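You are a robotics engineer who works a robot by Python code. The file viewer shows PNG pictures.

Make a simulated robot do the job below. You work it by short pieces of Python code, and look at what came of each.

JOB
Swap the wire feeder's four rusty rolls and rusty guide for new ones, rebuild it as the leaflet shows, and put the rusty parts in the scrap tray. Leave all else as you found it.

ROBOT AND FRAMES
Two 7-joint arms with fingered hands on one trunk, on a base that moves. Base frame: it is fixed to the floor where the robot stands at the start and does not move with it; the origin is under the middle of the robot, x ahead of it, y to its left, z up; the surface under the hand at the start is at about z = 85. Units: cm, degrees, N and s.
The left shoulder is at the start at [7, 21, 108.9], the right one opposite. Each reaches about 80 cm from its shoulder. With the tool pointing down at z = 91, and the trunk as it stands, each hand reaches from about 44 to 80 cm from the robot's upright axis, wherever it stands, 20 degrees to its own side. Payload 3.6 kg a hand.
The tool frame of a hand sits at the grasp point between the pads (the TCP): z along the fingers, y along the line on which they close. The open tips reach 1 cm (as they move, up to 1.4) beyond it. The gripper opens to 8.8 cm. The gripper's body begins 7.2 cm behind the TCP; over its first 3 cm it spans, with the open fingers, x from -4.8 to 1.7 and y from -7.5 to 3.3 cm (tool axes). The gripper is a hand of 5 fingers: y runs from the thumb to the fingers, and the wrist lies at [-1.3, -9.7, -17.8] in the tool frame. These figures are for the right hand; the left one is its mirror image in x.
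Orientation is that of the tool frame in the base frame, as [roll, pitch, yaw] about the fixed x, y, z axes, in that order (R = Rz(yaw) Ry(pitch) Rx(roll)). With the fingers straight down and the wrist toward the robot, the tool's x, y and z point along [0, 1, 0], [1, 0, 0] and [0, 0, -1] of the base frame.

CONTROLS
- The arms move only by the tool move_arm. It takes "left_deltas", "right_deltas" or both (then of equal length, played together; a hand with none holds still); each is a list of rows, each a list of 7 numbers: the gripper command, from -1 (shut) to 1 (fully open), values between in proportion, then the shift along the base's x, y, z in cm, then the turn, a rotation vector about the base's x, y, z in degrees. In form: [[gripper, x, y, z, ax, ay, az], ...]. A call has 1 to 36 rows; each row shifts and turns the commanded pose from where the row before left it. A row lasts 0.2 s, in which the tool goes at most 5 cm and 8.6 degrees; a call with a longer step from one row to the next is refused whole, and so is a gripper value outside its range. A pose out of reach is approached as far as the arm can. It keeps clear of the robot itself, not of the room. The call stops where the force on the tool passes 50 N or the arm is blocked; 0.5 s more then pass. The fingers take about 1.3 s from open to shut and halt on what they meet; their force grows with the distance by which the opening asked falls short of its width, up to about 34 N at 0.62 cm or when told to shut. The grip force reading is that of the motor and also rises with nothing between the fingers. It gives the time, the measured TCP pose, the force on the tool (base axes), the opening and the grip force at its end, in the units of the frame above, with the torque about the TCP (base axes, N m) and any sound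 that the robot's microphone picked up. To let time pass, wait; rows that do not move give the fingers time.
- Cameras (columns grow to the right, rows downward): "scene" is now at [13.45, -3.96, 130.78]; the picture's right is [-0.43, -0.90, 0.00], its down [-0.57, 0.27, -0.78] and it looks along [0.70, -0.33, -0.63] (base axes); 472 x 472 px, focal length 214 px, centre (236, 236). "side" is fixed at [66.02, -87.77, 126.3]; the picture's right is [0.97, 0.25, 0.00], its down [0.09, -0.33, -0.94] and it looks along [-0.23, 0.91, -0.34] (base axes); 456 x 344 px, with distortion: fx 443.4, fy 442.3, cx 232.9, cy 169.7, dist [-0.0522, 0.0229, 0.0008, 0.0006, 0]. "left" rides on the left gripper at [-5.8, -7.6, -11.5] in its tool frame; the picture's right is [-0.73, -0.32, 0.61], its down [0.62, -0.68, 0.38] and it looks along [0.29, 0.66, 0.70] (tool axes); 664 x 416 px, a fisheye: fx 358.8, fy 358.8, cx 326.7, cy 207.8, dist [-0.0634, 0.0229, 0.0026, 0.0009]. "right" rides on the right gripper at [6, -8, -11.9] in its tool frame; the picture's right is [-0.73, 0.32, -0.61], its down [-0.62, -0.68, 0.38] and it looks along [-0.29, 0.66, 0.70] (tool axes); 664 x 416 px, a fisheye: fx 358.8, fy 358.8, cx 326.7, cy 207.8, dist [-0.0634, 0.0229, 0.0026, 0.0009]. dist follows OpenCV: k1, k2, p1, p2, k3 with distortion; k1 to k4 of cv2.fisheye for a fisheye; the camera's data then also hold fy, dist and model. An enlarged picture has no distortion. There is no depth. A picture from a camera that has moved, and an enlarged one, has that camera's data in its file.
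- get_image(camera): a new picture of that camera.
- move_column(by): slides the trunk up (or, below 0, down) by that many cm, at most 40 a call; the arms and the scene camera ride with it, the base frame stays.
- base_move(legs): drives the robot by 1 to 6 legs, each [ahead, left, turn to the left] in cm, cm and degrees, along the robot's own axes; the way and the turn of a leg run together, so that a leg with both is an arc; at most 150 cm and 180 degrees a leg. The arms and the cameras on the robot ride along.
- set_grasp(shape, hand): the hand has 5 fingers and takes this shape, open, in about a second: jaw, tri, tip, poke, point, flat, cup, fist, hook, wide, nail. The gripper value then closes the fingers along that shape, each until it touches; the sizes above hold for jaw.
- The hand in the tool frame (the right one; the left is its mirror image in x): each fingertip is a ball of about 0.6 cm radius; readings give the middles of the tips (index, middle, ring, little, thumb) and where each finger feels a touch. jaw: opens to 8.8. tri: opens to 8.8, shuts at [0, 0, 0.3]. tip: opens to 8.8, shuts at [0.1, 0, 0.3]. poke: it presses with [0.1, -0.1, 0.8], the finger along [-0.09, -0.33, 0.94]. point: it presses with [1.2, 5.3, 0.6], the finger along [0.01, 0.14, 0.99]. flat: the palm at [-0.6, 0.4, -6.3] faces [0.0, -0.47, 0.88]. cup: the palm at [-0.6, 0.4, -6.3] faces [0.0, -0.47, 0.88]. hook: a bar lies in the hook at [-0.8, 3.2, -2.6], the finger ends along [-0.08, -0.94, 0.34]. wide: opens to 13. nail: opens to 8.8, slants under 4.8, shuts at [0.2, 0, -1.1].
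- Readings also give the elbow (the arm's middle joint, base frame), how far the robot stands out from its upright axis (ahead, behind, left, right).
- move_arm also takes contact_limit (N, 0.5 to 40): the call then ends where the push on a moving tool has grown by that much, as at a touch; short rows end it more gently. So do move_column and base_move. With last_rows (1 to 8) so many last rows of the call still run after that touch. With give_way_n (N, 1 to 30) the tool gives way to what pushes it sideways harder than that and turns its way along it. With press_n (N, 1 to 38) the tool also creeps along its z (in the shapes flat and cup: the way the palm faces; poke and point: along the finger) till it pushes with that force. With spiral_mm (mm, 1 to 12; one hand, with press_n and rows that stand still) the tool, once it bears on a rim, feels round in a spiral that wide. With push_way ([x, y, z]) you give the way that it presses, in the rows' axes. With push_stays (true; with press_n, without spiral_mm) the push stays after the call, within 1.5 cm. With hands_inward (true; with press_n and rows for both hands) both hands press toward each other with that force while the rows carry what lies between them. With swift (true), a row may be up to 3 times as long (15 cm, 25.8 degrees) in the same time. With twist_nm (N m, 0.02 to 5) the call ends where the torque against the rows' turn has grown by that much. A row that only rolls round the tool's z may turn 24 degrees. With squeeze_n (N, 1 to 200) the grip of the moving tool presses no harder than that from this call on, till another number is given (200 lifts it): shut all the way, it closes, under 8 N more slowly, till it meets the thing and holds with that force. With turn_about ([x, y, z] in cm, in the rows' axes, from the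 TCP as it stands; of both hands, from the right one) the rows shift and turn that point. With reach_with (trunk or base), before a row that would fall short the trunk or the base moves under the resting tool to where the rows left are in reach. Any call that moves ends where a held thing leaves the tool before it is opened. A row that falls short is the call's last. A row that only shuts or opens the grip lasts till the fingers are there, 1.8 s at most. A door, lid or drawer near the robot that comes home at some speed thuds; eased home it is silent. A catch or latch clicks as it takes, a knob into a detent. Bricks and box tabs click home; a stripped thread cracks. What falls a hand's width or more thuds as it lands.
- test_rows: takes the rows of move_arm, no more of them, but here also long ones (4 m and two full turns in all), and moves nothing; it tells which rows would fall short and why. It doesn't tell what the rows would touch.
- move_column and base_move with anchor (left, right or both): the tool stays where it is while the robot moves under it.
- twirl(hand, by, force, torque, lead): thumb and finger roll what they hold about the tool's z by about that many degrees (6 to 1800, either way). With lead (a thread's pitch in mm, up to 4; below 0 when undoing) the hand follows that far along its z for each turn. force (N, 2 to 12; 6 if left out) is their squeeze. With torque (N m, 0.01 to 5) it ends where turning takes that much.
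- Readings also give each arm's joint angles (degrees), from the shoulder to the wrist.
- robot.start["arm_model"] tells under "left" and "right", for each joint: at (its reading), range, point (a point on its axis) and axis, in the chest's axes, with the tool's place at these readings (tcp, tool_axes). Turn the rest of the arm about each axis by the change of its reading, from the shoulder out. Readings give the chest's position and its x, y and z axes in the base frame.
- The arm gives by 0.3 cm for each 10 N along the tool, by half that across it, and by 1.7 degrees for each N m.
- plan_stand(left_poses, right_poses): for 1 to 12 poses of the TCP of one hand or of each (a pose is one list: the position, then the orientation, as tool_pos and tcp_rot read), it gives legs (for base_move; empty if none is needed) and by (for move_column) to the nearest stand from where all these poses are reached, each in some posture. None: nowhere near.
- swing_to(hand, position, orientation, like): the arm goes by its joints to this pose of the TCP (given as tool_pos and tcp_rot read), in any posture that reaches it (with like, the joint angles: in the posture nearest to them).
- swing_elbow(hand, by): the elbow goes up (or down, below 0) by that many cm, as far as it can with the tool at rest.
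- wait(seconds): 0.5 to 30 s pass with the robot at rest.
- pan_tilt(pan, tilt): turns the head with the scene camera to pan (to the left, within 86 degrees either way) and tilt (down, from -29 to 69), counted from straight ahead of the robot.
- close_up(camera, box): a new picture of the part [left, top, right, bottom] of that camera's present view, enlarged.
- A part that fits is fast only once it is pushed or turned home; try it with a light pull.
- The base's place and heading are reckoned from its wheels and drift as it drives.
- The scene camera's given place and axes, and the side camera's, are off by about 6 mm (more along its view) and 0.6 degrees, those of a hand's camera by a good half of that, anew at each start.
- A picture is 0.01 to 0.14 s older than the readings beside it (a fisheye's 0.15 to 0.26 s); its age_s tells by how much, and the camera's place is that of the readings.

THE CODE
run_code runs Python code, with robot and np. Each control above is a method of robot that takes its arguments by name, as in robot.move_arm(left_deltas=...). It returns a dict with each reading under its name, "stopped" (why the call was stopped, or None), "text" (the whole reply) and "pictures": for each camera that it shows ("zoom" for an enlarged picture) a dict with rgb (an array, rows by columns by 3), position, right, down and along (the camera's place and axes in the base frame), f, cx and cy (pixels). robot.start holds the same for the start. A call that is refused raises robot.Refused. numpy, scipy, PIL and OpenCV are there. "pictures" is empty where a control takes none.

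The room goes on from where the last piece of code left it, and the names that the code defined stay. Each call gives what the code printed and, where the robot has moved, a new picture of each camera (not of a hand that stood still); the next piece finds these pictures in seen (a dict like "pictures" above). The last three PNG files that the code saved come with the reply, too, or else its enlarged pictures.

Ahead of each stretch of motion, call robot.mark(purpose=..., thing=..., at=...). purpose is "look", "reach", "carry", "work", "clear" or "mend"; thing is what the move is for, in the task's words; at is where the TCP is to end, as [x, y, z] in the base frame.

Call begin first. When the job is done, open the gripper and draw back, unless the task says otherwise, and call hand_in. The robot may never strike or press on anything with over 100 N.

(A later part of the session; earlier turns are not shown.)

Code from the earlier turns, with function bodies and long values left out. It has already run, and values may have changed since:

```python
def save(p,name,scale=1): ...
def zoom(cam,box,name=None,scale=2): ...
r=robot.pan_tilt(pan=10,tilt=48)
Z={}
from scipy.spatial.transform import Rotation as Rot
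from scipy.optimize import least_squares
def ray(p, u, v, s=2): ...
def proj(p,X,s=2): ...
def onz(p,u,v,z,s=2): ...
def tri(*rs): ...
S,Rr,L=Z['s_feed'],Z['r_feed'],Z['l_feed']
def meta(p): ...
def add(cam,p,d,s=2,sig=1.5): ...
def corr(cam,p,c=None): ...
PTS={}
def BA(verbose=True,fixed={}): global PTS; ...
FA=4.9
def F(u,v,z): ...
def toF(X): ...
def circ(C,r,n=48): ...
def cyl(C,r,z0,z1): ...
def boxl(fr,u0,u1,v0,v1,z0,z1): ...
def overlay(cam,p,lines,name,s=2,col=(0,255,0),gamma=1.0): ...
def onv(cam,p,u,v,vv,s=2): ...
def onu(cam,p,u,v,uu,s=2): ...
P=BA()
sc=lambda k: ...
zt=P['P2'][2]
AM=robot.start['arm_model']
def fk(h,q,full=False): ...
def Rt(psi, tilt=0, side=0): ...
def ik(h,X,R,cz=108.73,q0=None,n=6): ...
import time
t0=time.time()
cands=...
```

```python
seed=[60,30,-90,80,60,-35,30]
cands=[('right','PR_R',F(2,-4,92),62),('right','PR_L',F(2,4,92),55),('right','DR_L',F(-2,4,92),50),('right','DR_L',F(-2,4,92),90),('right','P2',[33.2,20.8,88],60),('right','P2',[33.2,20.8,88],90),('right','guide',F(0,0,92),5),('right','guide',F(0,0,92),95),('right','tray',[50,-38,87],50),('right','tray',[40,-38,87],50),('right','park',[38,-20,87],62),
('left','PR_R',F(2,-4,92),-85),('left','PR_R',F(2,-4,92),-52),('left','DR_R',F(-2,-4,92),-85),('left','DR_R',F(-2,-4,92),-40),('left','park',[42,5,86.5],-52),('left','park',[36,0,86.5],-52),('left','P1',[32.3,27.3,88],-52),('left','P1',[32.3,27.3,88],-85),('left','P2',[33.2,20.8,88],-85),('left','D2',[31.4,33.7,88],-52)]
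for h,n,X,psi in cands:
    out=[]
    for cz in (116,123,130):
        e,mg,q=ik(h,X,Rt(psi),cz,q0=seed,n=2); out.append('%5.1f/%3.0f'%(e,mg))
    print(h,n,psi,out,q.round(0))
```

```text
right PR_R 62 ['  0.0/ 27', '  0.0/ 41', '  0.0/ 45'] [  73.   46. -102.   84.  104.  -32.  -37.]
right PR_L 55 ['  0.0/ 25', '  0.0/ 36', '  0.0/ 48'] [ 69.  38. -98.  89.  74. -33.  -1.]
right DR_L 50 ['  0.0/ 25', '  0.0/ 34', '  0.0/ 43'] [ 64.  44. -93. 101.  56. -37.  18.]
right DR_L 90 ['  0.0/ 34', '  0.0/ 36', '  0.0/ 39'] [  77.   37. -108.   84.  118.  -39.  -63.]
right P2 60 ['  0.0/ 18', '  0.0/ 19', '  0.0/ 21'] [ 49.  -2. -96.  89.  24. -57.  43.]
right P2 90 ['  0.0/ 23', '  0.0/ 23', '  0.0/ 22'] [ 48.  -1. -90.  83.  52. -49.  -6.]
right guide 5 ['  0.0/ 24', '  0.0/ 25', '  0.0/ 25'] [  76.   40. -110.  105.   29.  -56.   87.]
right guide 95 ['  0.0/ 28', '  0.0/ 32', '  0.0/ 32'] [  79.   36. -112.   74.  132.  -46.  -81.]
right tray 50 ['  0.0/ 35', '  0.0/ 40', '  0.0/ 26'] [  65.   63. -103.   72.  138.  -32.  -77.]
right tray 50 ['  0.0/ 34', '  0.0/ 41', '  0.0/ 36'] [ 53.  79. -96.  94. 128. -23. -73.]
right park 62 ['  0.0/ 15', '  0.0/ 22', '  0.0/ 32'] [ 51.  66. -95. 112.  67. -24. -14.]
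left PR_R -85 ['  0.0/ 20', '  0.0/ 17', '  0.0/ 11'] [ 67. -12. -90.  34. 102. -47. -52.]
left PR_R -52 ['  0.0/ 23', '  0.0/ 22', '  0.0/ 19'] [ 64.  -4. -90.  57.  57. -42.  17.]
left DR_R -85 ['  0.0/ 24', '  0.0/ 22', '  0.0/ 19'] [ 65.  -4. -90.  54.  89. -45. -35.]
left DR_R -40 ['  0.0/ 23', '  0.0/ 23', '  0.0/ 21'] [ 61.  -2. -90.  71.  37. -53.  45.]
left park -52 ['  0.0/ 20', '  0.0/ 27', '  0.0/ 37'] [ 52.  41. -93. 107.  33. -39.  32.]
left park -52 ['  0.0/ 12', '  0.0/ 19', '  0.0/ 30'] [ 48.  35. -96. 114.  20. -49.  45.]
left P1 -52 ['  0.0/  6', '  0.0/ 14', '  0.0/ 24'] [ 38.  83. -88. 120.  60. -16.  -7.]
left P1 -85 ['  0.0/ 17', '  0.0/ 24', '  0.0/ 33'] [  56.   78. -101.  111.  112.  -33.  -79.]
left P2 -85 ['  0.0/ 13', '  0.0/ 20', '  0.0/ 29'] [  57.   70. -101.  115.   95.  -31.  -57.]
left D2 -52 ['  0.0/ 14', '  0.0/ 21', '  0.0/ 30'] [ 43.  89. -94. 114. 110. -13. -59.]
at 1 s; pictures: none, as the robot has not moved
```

```python
ST=dict(r)  if False else {}
def upd(r,show=None):
    ST.update({k:v for k,v in r.items() if k not in('pictures',)})
    if show: rep(show,r)
    return r
def rep(h,r=None):
    r=r or ST
    for hh in ([h] if h!='both' else ['left','right']):
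        p=np.array(r[hh+'_tool_pos'])
        print(f"t={r['clock']} {hh} pos {p} F{toF(p)[:2]} rot {r[hh+'_tcp_rot']} f {r[hh+'_wrist_force']} tq {r[hh+'_wrist_torque']} w {r[hh+'_width']} gf {r[hh+'_finger_force']} q {r[hh+'_joint angles']} stop={r.get('stopped')}")
    known=('clock','left_','right_','trunk travel','robot x','stands out','chest','head pan')
    for l in r['text'].split('\n'):
        if not l.startswith(known) or 'touch' in l or 'mean' in l: print('   |',l)
def pose(h): return np.array(ST[h+'_tool_pos'],float),Rot.from_euler('xyz',ST[h+'_tcp_rot'],degrees=True)
def G(w): return float(np.clip(2*w/8.8-1,-1,1))
GR={'left':1.0,'right':1.0}
def path_rows(h,wps,grip=None,v=3.5,w=6.5,rnd=2.0,g_span=(0,0.7),start=None,ease=True):
    # wps: list of (pos,Rot or None); corners are rounded by rnd cm
    p0,R0=start or pose(h); Ps=[p0]; Rs=[R0]
    for p,R in wps: Ps.append(np.array(p,float)); Rs.append(R if R is not None else Rs[-1])
    seg=[max(np.linalg.norm(Ps[i+1]-Ps[i]),np.degrees((Rs[i+1]*Rs[i].inv()).magnitude())*v/w,1e-6) for i in range(len(Ps)-1)]
    cs=np.concatenate([[0],np.cumsum(seg)]); Ltot=cs[-1]
    rv=np.array([(R*R0.inv()).as_rotvec() for R in Rs]); Pa=np.array(Ps)
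    def at(s):
        k=min(rnd,s,Ltot-s); ss=s+np.linspace(-k,k,9)
        return np.array([np.interp(ss,cs,Pa[:,j]).mean() for j in range(3)]),np.array([np.interp(ss,cs,rv[:,j]).mean() for j in range(3)])
    n=max(1,int(np.ceil(Ltot/v)))
    if ease and Ltot>1.0:
        n+=2; wt=np.ones(n); wt[0]=0.45; wt[-1]=0.3
        if n>3: wt[-2]=0.7
    else: wt=np.ones(n)
    ss=np.concatenate([[0],np.cumsum(wt)])/wt.sum()*Ltot
    g0=GR[h]; g1=g0 if grip is None else grip
    rows=[]; pp,pr=p0,R0
    for i,s in enumerate(ss[1:]):
        p,r_=at(min(s,Ltot)); R=Rot.from_rotvec(r_)*R0
        a=np.clip(((i+1)/n-g_span[0])/max(g_span[1]-g_span[0],1e-6),0,1)
        rows.append([float(g0+(g1-g0)*a)]+[float(x) for x in p-pp]+[float(x) for x in np.degrees((R*pr.inv()).as_rotvec())]); pp,pr=p,R
    return rows
def mv(h,rows,show=True,**k):
    r=robot.move_arm(**{h+'_deltas':rows},**k); GR[h]=rows[-1][0]; return upd(r,h if show else None)
def mv2(lr,rr,**k):
    n=max(len(lr),len(rr)); lr=lr+[[lr[-1][0]]+[0]*6]*(n-len(lr)); rr=rr+[[rr[-1][0]]+[0]*6]*(n-len(rr))
    r=robot.move_arm(left_deltas=lr,right_deltas=rr,**k); GR['left']=lr[-1][0]; GR['right']=rr[-1][0]; return upd(r,'both')
def test(h,rows):
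    t=robot.test_rows(**{h+'_deltas':rows})['text']; print('TEST',len(rows),t); return t
def go(h,wps,grip=None,v=3.5,w=6.5,rnd=2.0,g_span=(0,0.7),**k):
    return mv(h,path_rows(h,wps,grip,v,w,rnd,g_span),**k)
def tips(h,world=False):
    t=np.array(ST[h+'_fingertips']); p,R=pose(h)
    return R.apply(t)+p if world else t
robot.mark(purpose='reach',thing='yellow cover',at=[float(x) for x in F(0,0,97)])
upd(robot.move_column(by=19,anchor='both'),'both')
upd(robot.set_grasp(shape='tri',hand='left'),'left'); print(tips('left')); print(ST['chest position'])
rows=path_rows('left',[(F(0,0,106),Rt(FA-90))],G(3.6)); test('left',rows)
```

```text
t=4.7 left pos [ 55.36  12.61 112.52] F[ 5.65 25.29] rot [-179.9, -0.1, 90.0] f [0.3, 0.6, -0.3] tq [-0.01, 0.0, 0.0] w 8.79 gf 0.0 q [109.6, 40.6, -109.4, 109.8, 65.3, -66.9, 76.7] stop=None
t=4.7 right pos [ 45.64 -34.01 109.42] F[ -8.01 -20.33] rot [-179.8, -0.1, 90.0] f [-0.2, -0.6, 0.9] tq [-0.01, 0.0, -0.03] w 8.75 gf 0.0 q [-13.8, 120.6, -3.2, 126.9, 65.6, -33.3, 64.4] stop=None
t=5.6 left pos [ 55.48  12.58 112.53] F[ 5.77 25.25] rot [-179.9, -0.1, 90.0] f [-0.8, -0.5, -1.6] tq [0.01, 0.0, 0.0] w 8.63 gf 0.0 q [109.7, 40.6, -109.4, 109.8, 65.4, -66.9, 76.6] stop=None
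[[-0.69  4.9   0.17]
 [ 0.65  5.03  0.28]
 [ 2.21 -0.69 -4.32]
 [ 3.1  -0.67 -4.52]
 [-0.02 -5.01  0.01]]
[0.22, -0.15, 127.78]
TEST 16 every row is in reach
left fingertips at the last pose, as now bent (base frame): [[51.4, -18.0, 105.9], [52.8, -18.0, 105.8], [53.8, -12.1, 110.4], [54.7, -12.1, 110.7], [51.3, -8.0, 106.0]]
at 6 s; pictures: scene, side
```

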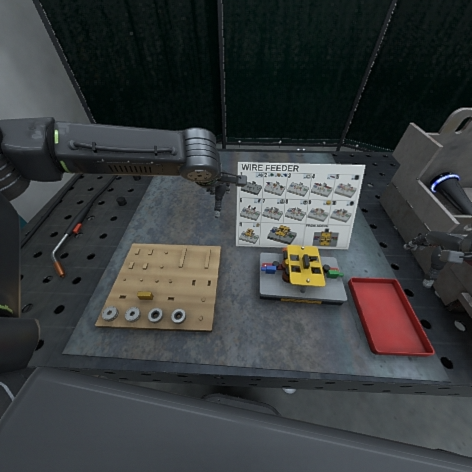

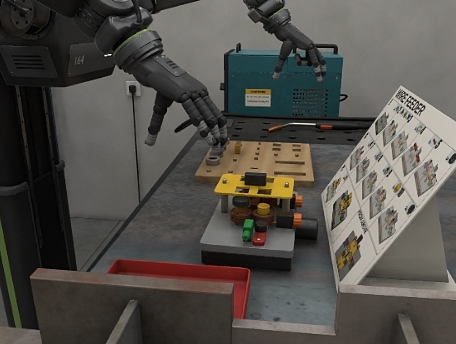

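```python
go('left',[(F(0,2,106),Rt(FA-90)),(F(0,0,102.5),None)],G(3.6)); print(tips('left'))
Z['l1']=zoom('left',[120,60,480,416],'a.png',2)
Z['d1']=zoom('side',[195,95,315,225],'b.png',3)
Z['s1']=zoom('scene',[260,215,350,305],'c.png',2)
```

```text
t=10.3 left pos [ 51.65 -12.97 102.59] F[-0.23  0.12] rot [179.9, 0.2, 5.1] f [-0.1, 0.4, -0.4] tq [0.04, -0.02, -0.01] w 3.49 gf 0.1 q [86.1, 7.5, -97.7, 73.7, 103.7, -46.4, -25.4] stop=None
   | left joints allow a turn about the tool's z of: [40.0, -120.0]
[[-0.71  2.37  0.46]
 [ 0.88  2.42  0.27]
 [ 2.12 -0.65 -4.72]
 [ 3.06 -0.72 -5.19]
 [ 0.05 -2.4   0.22]]
at 10 s; pictures: scene, left, side, a.png, b.png, c.png
```

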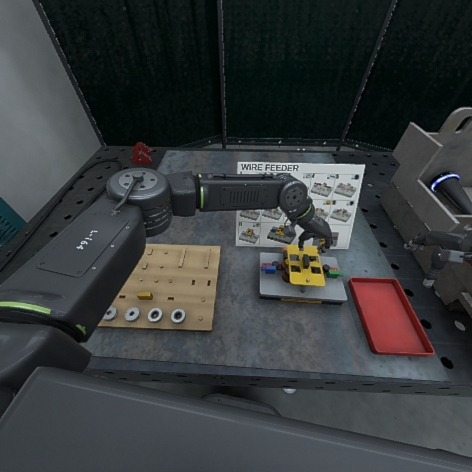

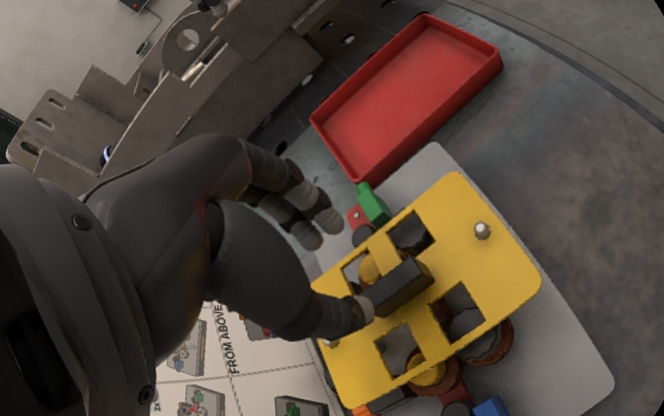

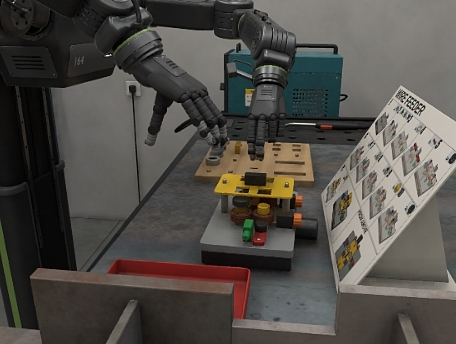

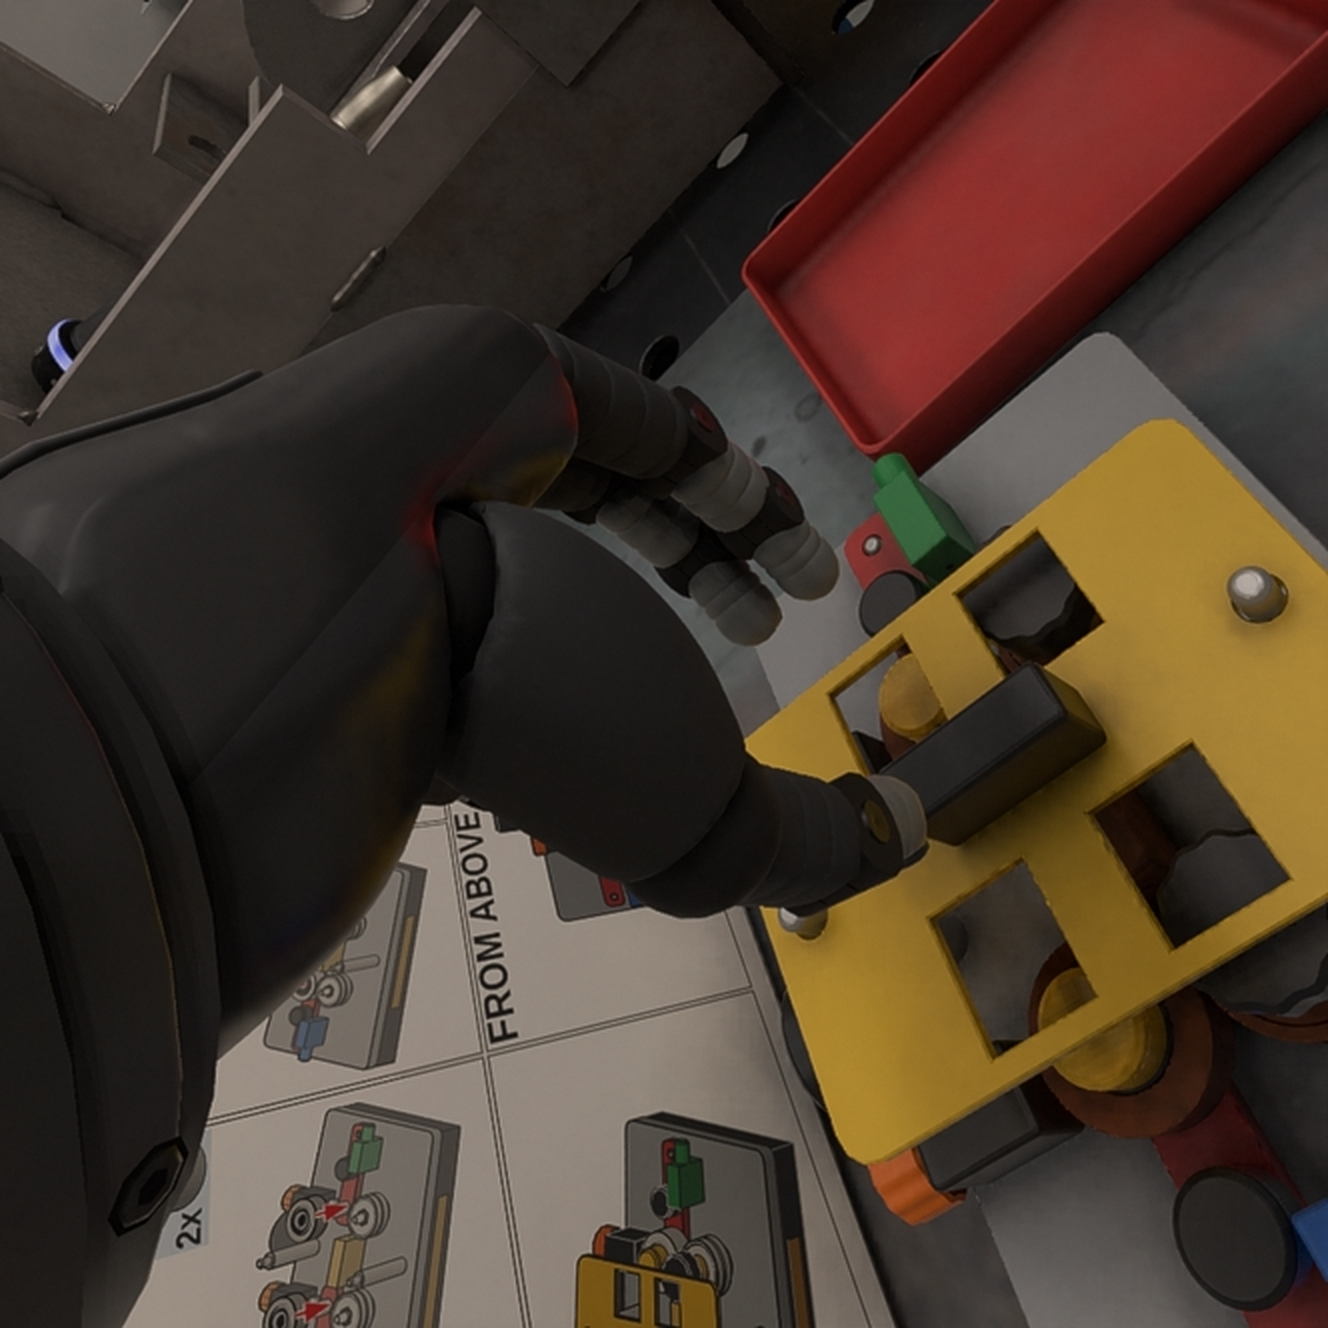

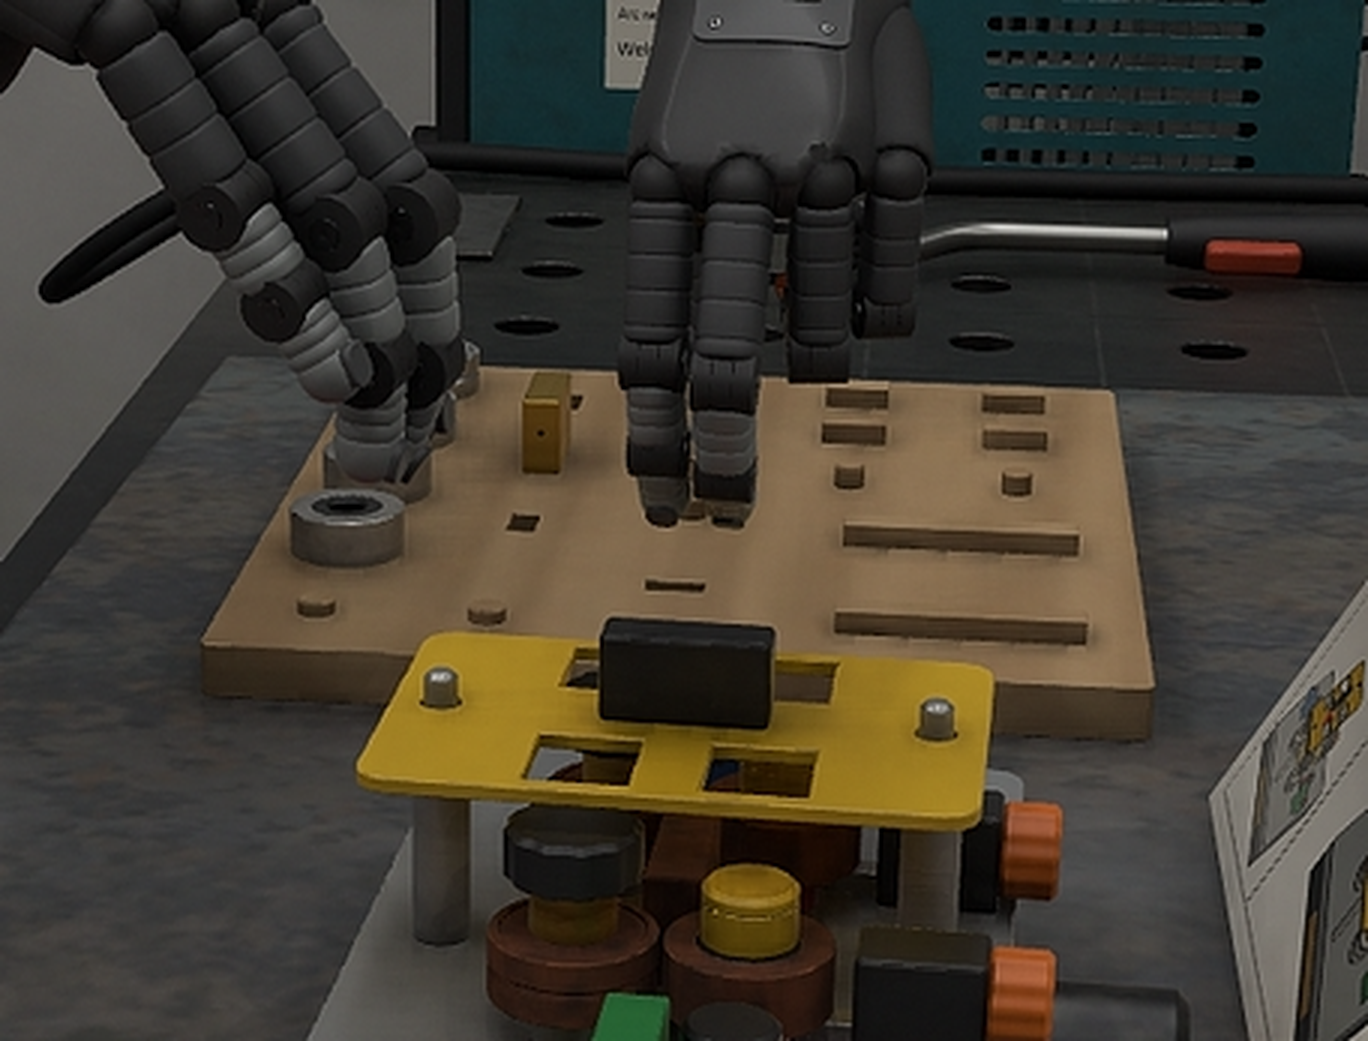

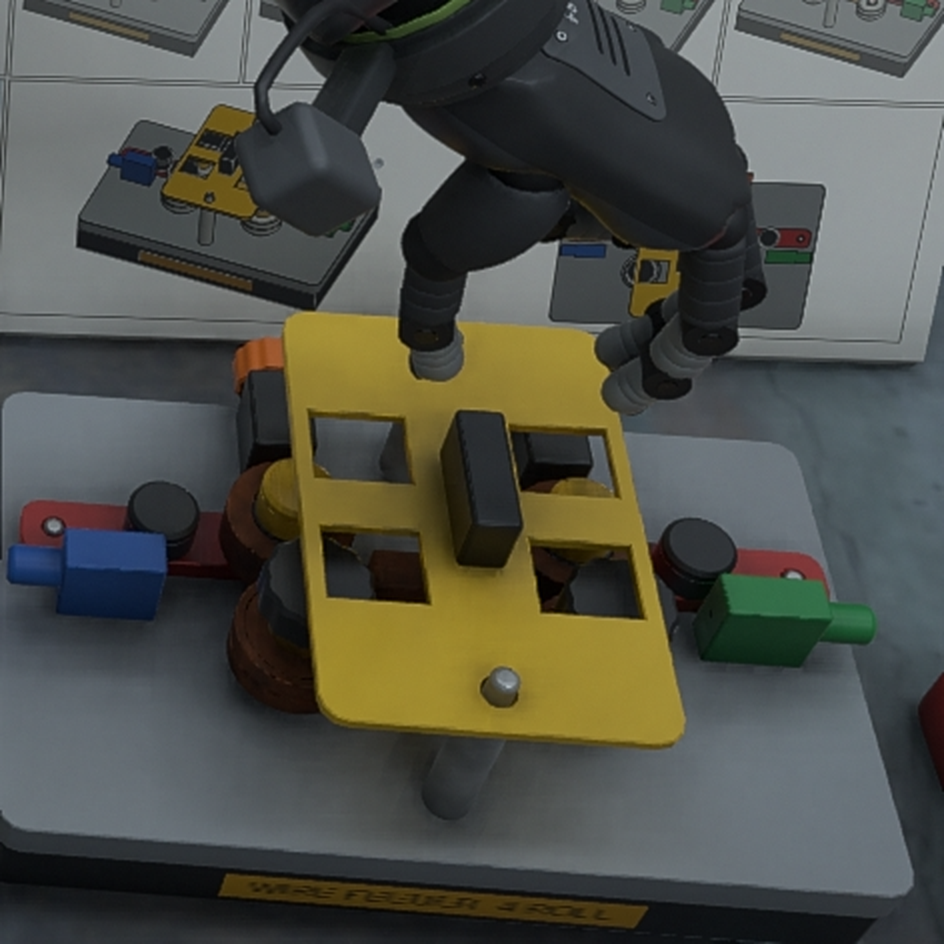

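```python
FIX={}
tw=tips('left',True); FIX.update(t1i=tw[0],t1m=tw[1],t1t=tw[4])
add('left',Z['l1'],dict(fpin=(1249,583),rap=(872,545),lbc=(1234,1239),RFfr=(1039,527),RFrr=(955,594),RFfl=(1104,623),RRfr=(902,634),RRrr=(828,694),LFfr=(1192,741),LFrr=(1087,814),LFrl=(1172,952),LFfl=(1291,879),LRfr=(1022,858),LRrr=(928,918),LRrl=(993,1060),LRfl=(1099,997)))
add('left',Z['l1'],dict(t1i=(804,567),t1m=(748,612)),sig=4)
add('scene',Z['s1'],dict(fpin=(505,680),lap=(53,525),rap=(793,574),lbc=(162,507),rbc=(699,545),LRrl=(308,410),LRrr=(405,416),LRfr=(414,484),LRfl=(315,478),LFrl=(320,525),LFrr=(421,531),LFfr=(432,604),LFfl=(327,598),RRrr=(608,429),RRfr=(623,499),RFrl=(529,539),RFrr=(630,545),RFfr=(646,619),RFfl=(541,613)))
add('scene',Z['s1'],dict(t1i=(625,393),t1m=(615,346),t1t=(436,358)),sig=3)
add('side',Z['d1'],dict(t1i=(662,500),t1m=(728,501)),s=3,sig=4)
P=BA(fixed=FIX)
FO=(PTS['fpin']+PTS['rpin'])/2
d=PTS['rpin']-PTS['fpin']; print('pins',np.degrees(np.arctan2(d[1],d[0])),np.linalg.norm(d)); d=PTS['lap']-PTS['rap']; print('arm pins',np.degrees(np.arctan2(d[1],d[0]))-90,np.linalg.norm(d))
print(FO)
for n,v in P.items():
    if n[:2] in('LF','LR','RF','RR') or n in('lap','rap','lbc','rbc','P2','bFR','bRR','bRL'): print(n,v,toF(v)[:2])
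# finger outline in the tool frame, from the scene view (index lies at x=-0.7, thumb at x=0)
p,R=pose('left')
def intool(cam,pic,u,v,x,s=2):
    o,d=ray(corr(cam,pic),u,v,s); o=R.inv().apply(o-p); d=R.inv().apply(d); return o+d*(x-o[0])/d[0]
for n,(u,v,x) in dict(DIP=(668,378,-0.75),DIPback=(692,385,-0.75),PIP=(710,335,-0.8),PIPback=(739,338,-0.8),MCP=(712,245,-0.9),thIP=(425,328,0),thIPback=(398,328,0),thMP=(432,240,0),thMPback=(401,240,0)).items(): print(n,intool('scene',Z['s1'],u,v,x))
```

```text
rms 0.7057860635470633
scene [-0.43 -0.1  -1.22 -0.59  0.5   0.25]
side [-0.13  0.43  0.11  0.55  0.36 -0.01]
left [-0.03  0.23 -1.21  0.2   0.22  0.86]
right [-0.38 -0.06 -0.08  0.02  0.14 -0.04]
pins 4.725796478583633 11.570447357755592
arm pins 4.713812750914755 22.360289642240847
[ 51.38 -12.86  96.75]
LFfl [47.85 -8.84 96.04] [-3.17  4.31]
LFfr [ 48.13 -11.64  96.02] [-3.13  1.5 ]
LFrl [50.29 -8.66 95.98] [-0.72  4.29]
LFrr [ 50.53 -11.45  95.97] [-0.72  1.48]
LRfl [51.83 -8.52 96.04] [0.82 4.29]
LRfr [ 52.03 -11.28  96.09] [0.79 1.52]
LRrl [54.23 -8.33 96.03] [3.23 4.27]
LRrr [ 54.49 -11.15  96.03] [3.25 1.44]
P2 [32.94 21.24 88.99] [-15.45  35.56]
RFfl [ 48.34 -14.64  96.  ] [-3.18 -1.51]
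RFfr [ 48.57 -17.45  96.02] [-3.18 -4.33]
RFrl [ 50.73 -14.43  95.99] [-0.77 -1.51]
RFrr [ 51.   -17.24  96.  ] [-0.75 -4.33]
RRfl [ 52.3  -14.33  96.03] [ 0.79 -1.54]
RRfr [ 52.58 -17.16  96.03] [ 0.83 -4.38]
RRrl [ 54.71 -14.09  95.99] [ 3.22 -1.51]
RRrr [ 54.98 -16.95  96.01] [ 3.24 -4.38]
bFR [30.98 11.34 87.34] [-18.25  25.86]
bRL [56.5  47.65 87.32] [10.27 59.85]
bRR [60.56 15.06 87.31] [11.53 27.04]
lap [52.46 -1.54 90.93] [ 2.05 11.19]
lbc [52.7  -4.69 92.35] [2.01 8.03]
rap [ 54.3  -23.83  90.89] [  1.97 -11.17]
rbc [ 54.06 -20.64  92.14] [ 2.01 -7.97]
DIP [-0.75  3.09 -0.6 ]
DIPback [-0.75  3.77 -0.37]
PIP [-0.8   3.55 -2.47]
PIPback [-0.8   4.28 -2.42]
MCP [-0.9   2.49 -5.92]
thIP [ 0.   -3.09 -1.13]
thIPback [ 0.   -3.77 -1.07]
thMP [ 0.   -3.68 -4.54]
thMPback [ 0.   -4.43 -4.48]
at 10 s; pictures: none, as the robot has not moved
```

```python
FA=4.72
go('left',[(F(0,0,97.45),Rt(FA-90))],G(3.2),v=2.5)
mv('left',[[-1,0,0,0,0,0,0]],squeeze_n=15); print(tips('left')); print(ST['text'])
```

```text
t=11.6 left pos [ 51.44 -12.89  97.43] F[ 0.06 -0.03] rot [-179.9, 0.3, 4.4] f [0.0, -1.0, -0.3] tq [-0.02, 0.01, -0.01] w 3.21 gf 0.1 q [80.4, 6.2, -99.7, 70.3, 102.1, -42.9, -29.3] stop=None
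   | left joints allow a turn about the tool's z of: [40.0, -10.0]
t=13.4 left pos [ 51.43 -12.92  97.4 ] F[ 0.05 -0.06] rot [-179.9, 0.3, 4.5] f [-0.1, -2.9, 0.8] tq [-0.03, 0.0, 0.0] w 0.82 gf 15.0 q [80.4, 6.3, -99.7, 70.4, 102.0, -42.8, -29.2] stop=None
   | left_mean force: [0.26, -1.07, 0.47]
   | left_touch: [[-0.8, 0.64, 0.49], [0.79, 0.58, 0.38], -, -, [0.0, -0.82, 0.12]]
   | right_mean force: [-0.11, 0.0, -0.09]
   | left joints allow a turn about the tool's z of: [40.0, -10.0]
[[-0.8   0.9   0.34]
 [ 0.77  0.85  0.33]
 [ 2.14 -0.65 -5.08]
 [ 3.04 -0.68 -5.44]
 [ 0.   -1.25  0.24]]
clock: 13.4
left_tool_pos: [51.43, -12.92, 97.4]
left_tcp_rot: [-179.9, 0.3, 4.5]
left_wrist_force: [-0.1, -2.9, 0.8]
left_mean force: [0.26, -1.07, 0.47]
left_wrist_torque: [-0.03, 0.0, 0.0]
left_width: 0.82
left_finger_force: 15.0
left_shape: tri
left_fingertips: [[-0.8, 0.9, 0.34], [0.77, 0.85, 0.33], [2.14, -0.65, -5.08], [3.04, -0.68, -5.44], [0.0, -1.25, 0.24]]
left_touch: [[-0.8, 0.64, 0.49], [0.79, 0.58, 0.38], -, -, [0.0, -0.82, 0.12]]
left_joint angles: [80.4, 6.3, -99.7, 70.4, 102.0, -42.8, -29.2]
left_elbow: [37.71, 21.6, 122.12]
right_tool_pos: [45.57, -34.14, 109.57]
right_tcp_rot: [-179.8, -0.1, 90.0]
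right_wrist_force: [-0.2, -0.2, -0.2]
right_mean force: [-0.11, 0.0, -0.09]
right_wrist_torque: [0.0, -0.02, 0.01]
right_width: 8.75
right_finger_force: 0.1
right_shape: jaw
right_fingertips: [[0.52, 4.91, 0.17], [-0.96, 5.0, 0.35], [-2.28, 5.04, -0.03], [-3.56, 4.86, -1.68], [-0.01, -5.01, 0.11]]
right_joint angles: [-14.1, 120.4, -3.0, 127.1, 65.0, -33.5, 64.9]
right_elbow: [13.51, -47.66, 142.19]
left joints allow a turn about the tool's z of: [40.0, -10.0]
trunk travel left (down, up): [-81.5, 12.5]
robot x, y, heading: [0.25, 0.21, 0.4]
stands out: [57.2, 26.7, 28.2, 55.7]
chest position: [0.36, -0.18, 127.87]
chest axes: [[1.0, -0.0001, -0.0027], [0.0001, 1.0, 0.0021], [0.0027, -0.0021, 1.0]]
head pan, tilt: [9.9, 48.0]
at 13 s; pictures: scene, left, side
```

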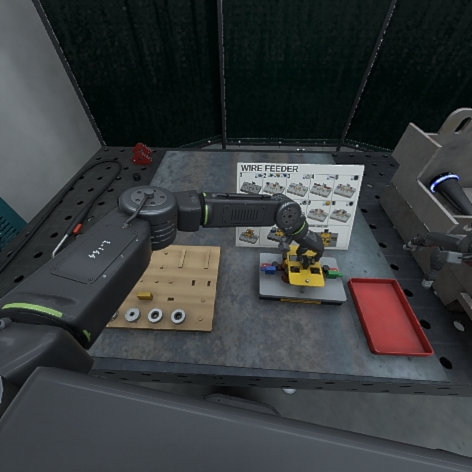

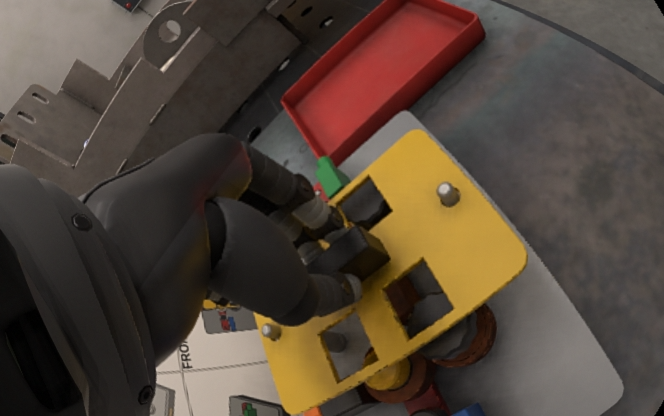

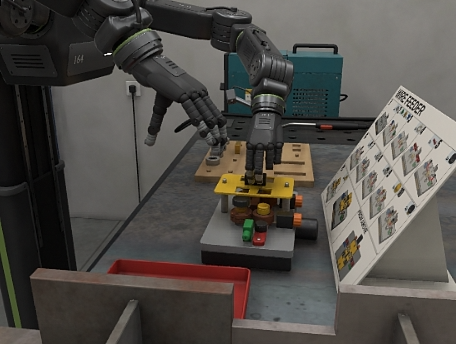

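```python
HOME={}
def rec(n,h): HOME[n]=dict(p=pose(h)[0],R=pose(h)[1],tips=tips(h),touch=ST.get(h+'_touch'),f=ST.get(h+'_mean force'))
rec('cover','left'); print(repr(ST['left_touch']))
Z['cov0']=zoom('left',[240,120,540,416],'a.png',2)
robot.mark(purpose='carry',thing='yellow cover',at=[53.6,22.6,89.9])
mv('left',[[-1,0,0,0.3,0,0,0]]*2+[[-1,0,0,0.5,0,0,0]]*3,contact_limit=15); print(tips('left'))
Z['cov1']=zoom('left',[240,120,540,416],'b.png',2)
for n in ['railLf','railLr','railRf','railRr']: print(PTS[n])
```

```text
[[-0.8, 0.64, 0.49], [0.79, 0.58, 0.38], None, None, [0.0, -0.82, 0.12]]
t=15.0 left pos [ 51.49 -13.01  99.52] F[ 0.1  -0.16] rot [-179.9, 0.3, 4.5] f [0.3, -0.3, -1.1] tq [0.0, 0.01, 0.0] w 0.83 gf 14.6 q [82.3, 6.9, -98.6, 72.0, 102.1, -44.5, -27.6] stop=None
   | left_touch: [[-0.83, 0.49, 0.48], [0.82, 0.44, 0.3], -, -, [-0.02, -0.93, 0.22]]
   | left joints allow a turn about the tool's z of: [40.0, -20.0]
[[-0.8   0.9   0.34]
 [ 0.77  0.85  0.33]
 [ 2.13 -0.41 -5.5 ]
 [ 3.1  -0.51 -5.93]
 [ 0.   -1.25  0.24]]
[49.18 26.41 88.16]
[57.02 27.47 88.11]
[50.27 17.76 88.08]
[58.1  18.83 88.02]
at 15 s; pictures: scene, left, side, a.png, b.png
```

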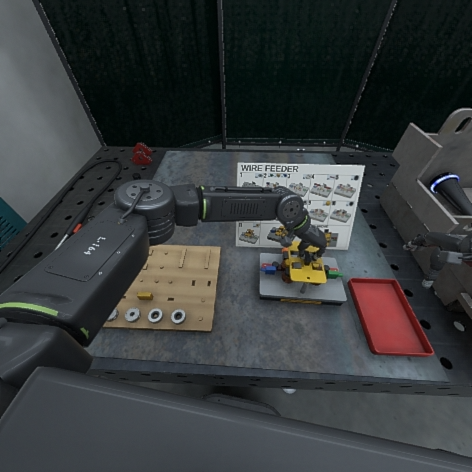

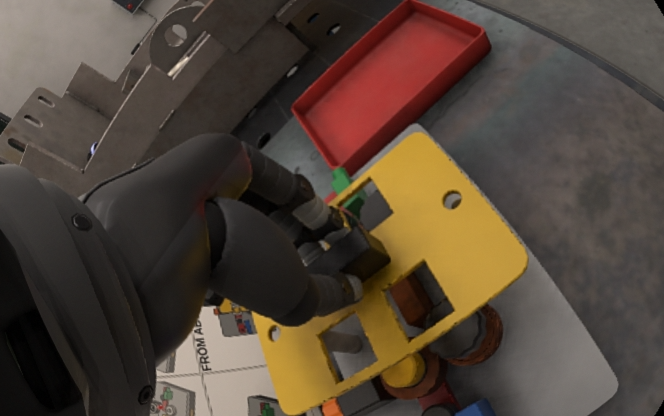

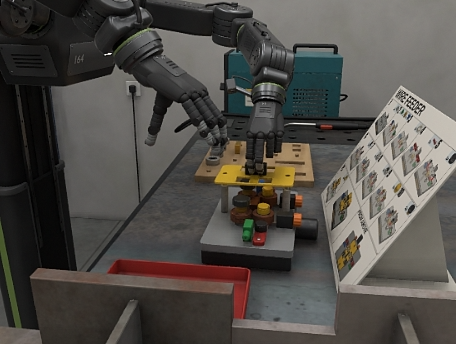

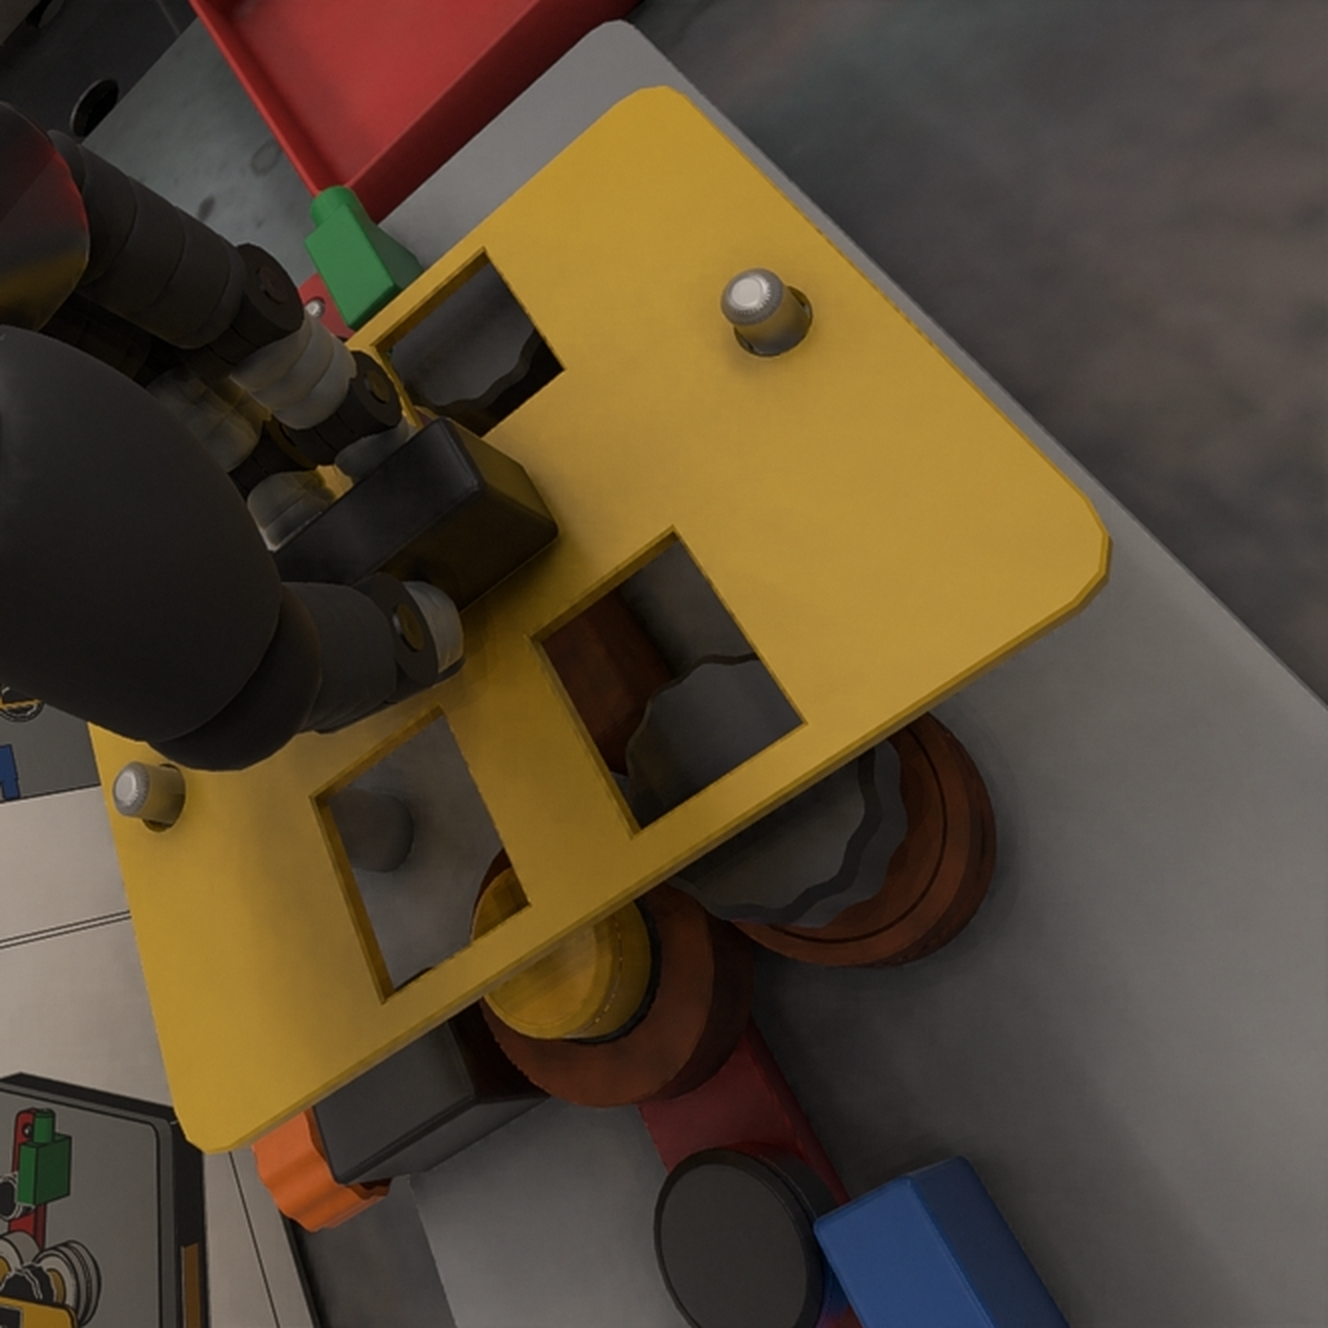

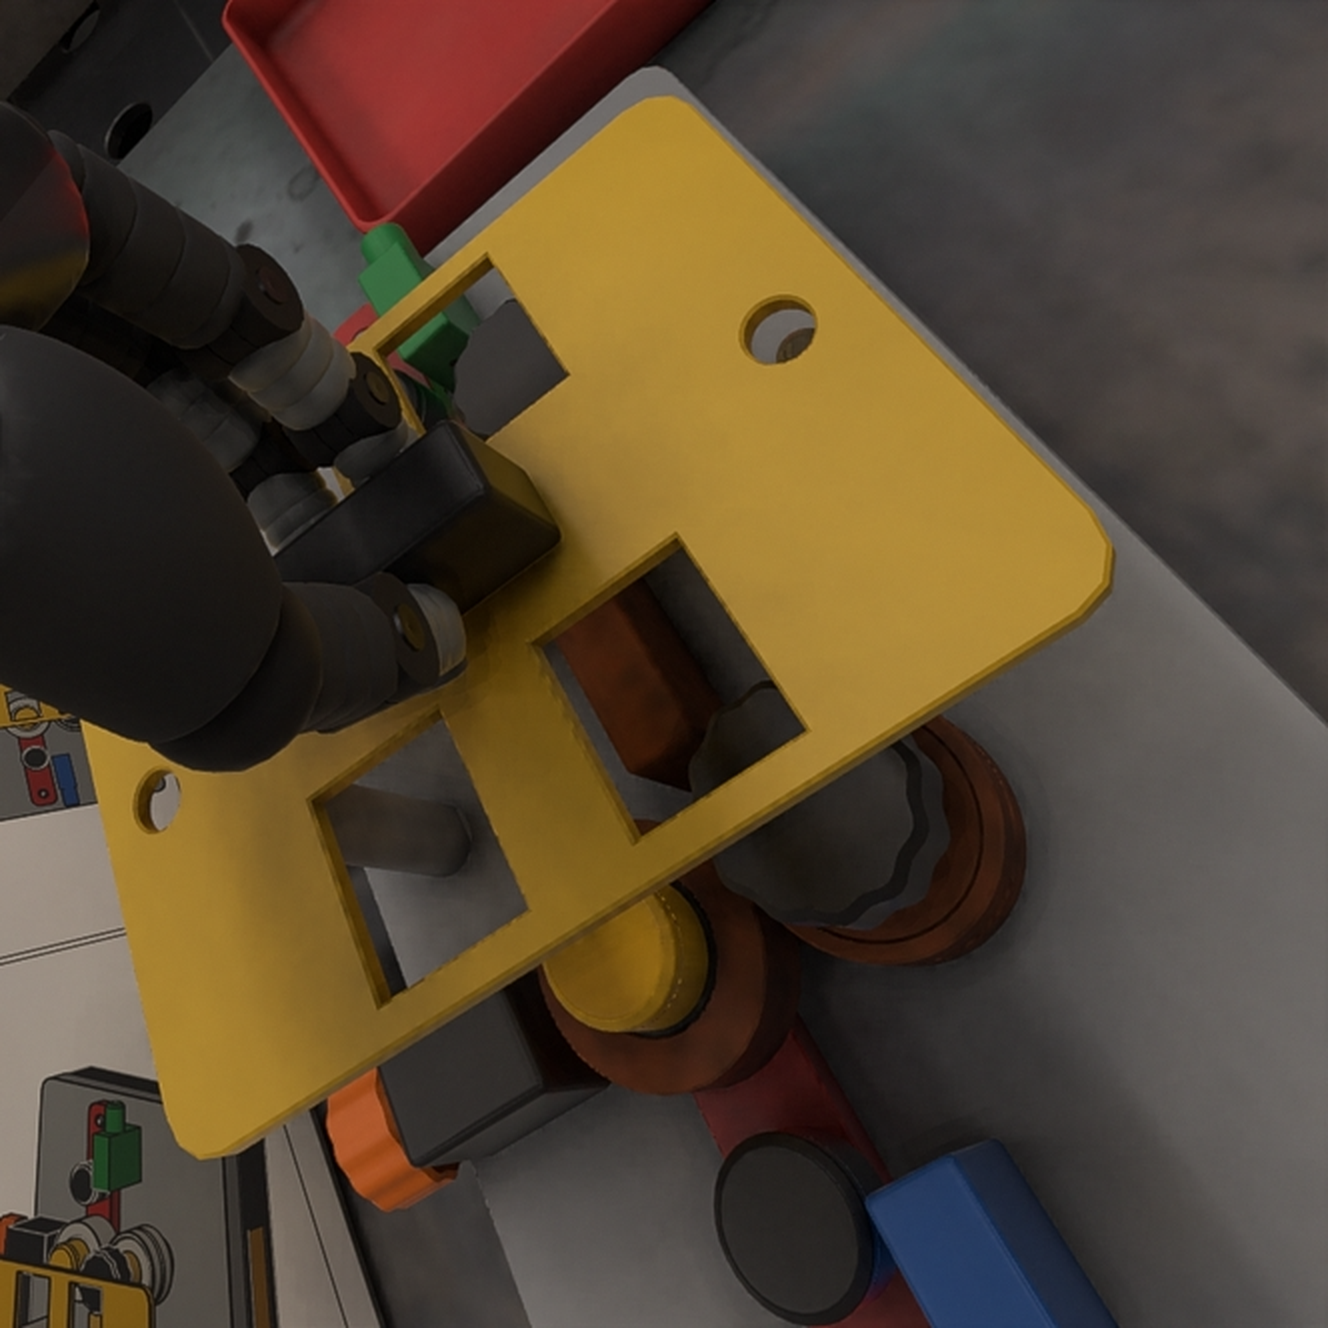

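```python
C=np.array([53.64,22.62,0])
go('left',[(F(0,3,101.5),None),(C+[0,-3,99],Rt(7.7-90)),(C+[0,0,95],None),(C+[0,0,90.8],None)])
mv('left',[[-1,0,0,-0.25,0,0,0]]*7,contact_limit=3); print(tips('left'))
```

```text
t=19.1 left pos [53.43 22.71 90.72] F[ 4.97 35.28] rot [179.9, -0.4, 7.7] f [0.3, -0.6, -0.7] tq [0.02, 0.01, -0.02] w 0.8 gf 15.1 q [68.3, 48.8, -92.0, 73.8, 119.7, -52.0, -75.4] stop=None
   | left_touch: [[-0.79, 0.52, 0.37], [0.69, 0.48, 0.28], -, -, [0.05, -0.91, 0.2]]
   | left joints allow a turn about the tool's z of: [40.0, -30.0]
t=20.8 left pos [53.51 22.72 89.74] F[ 5.05 35.29] rot [179.9, -0.4, 7.7] f [0.3, -0.6, -0.6] tq [-0.01, -0.01, 0.02] w 0.89 gf 15.1 q [67.0, 48.0, -91.4, 72.3, 119.7, -51.8, -76.6] stop=stopped in row 6 (left hand): the force on the tool changed by as much as was asked; the commanded pose now lies on the row's line, as far along as the tool got
   | left_touch: [[-0.55, 0.44, 0.3], [0.68, 0.48, 0.32], -, -, [-0.06, -0.94, 0.2]]
   | left joints allow a turn about the tool's z of: [40.0, -30.0]
   | stopped in row 6 (left hand): the force on the tool changed by as much as was asked; the commanded pose now lies on the row's line, as far along as the tool got
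[[-0.64  0.77  0.31]
 [ 0.65  0.92  0.31]
 [ 2.13 -0.41 -5.5 ]
 [ 3.1  -0.51 -5.93]
 [-0.01 -1.32  0.2 ]]
at 21 s; pictures: scene, left, side
```

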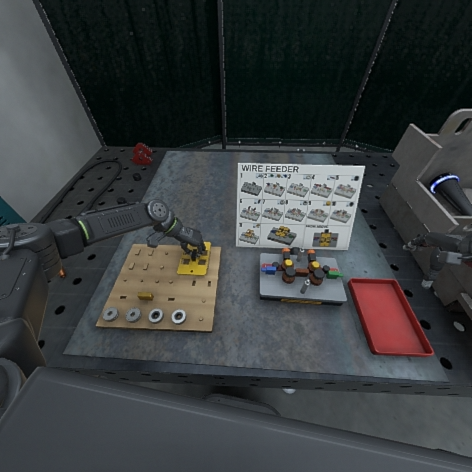

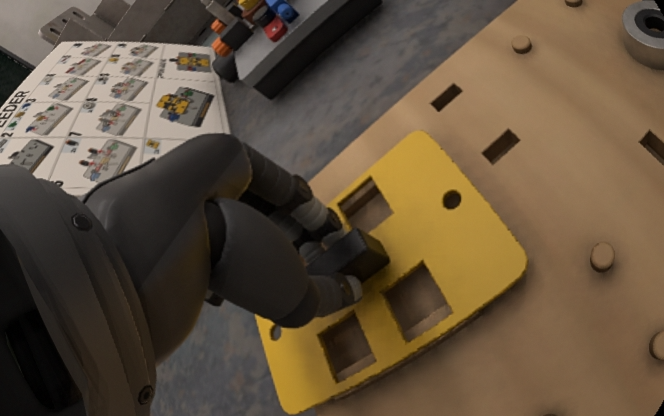

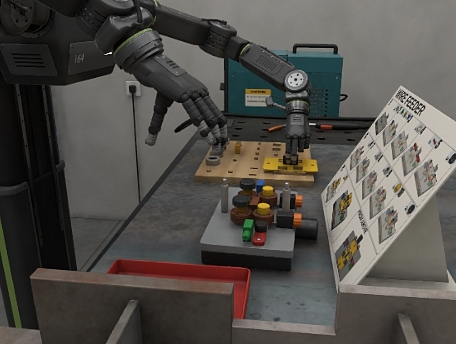

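```python
rec('cover_park','left')
Z['l2']=zoom('left',[400,0,664,300],'c.png',2)
robot.mark(purpose='clear',thing='yellow cover',at=[53.5,22.7,94])
mv('left',[[G(3.0),0,0,0,0,0,0]]); 
Z['s2']=zoom('scene',[262,232,342,312],'a.png',2.5)
Z['r2']=zoom('right',[10,60,170,220],'b.png',2)
```

```text
t=22.6 left pos [53.49 22.67 89.77] F[ 5.03 35.24] rot [179.9, -0.4, 7.7] f [-0.2, -0.7, -0.3] tq [0.0, -0.02, 0.01] w 2.89 gf 0.0 q [67.0, 48.0, -91.4, 72.4, 119.6, -51.7, -76.5] stop=None
   | left_mean force: [-0.12, 0.12, 0.11]
   | right_mean force: [0.03, 0.15, 0.13]
   | left joints allow a turn about the tool's z of: [40.0, -30.0]
at 23 s; pictures: scene, left, side, c.png, a.png, b.png
```

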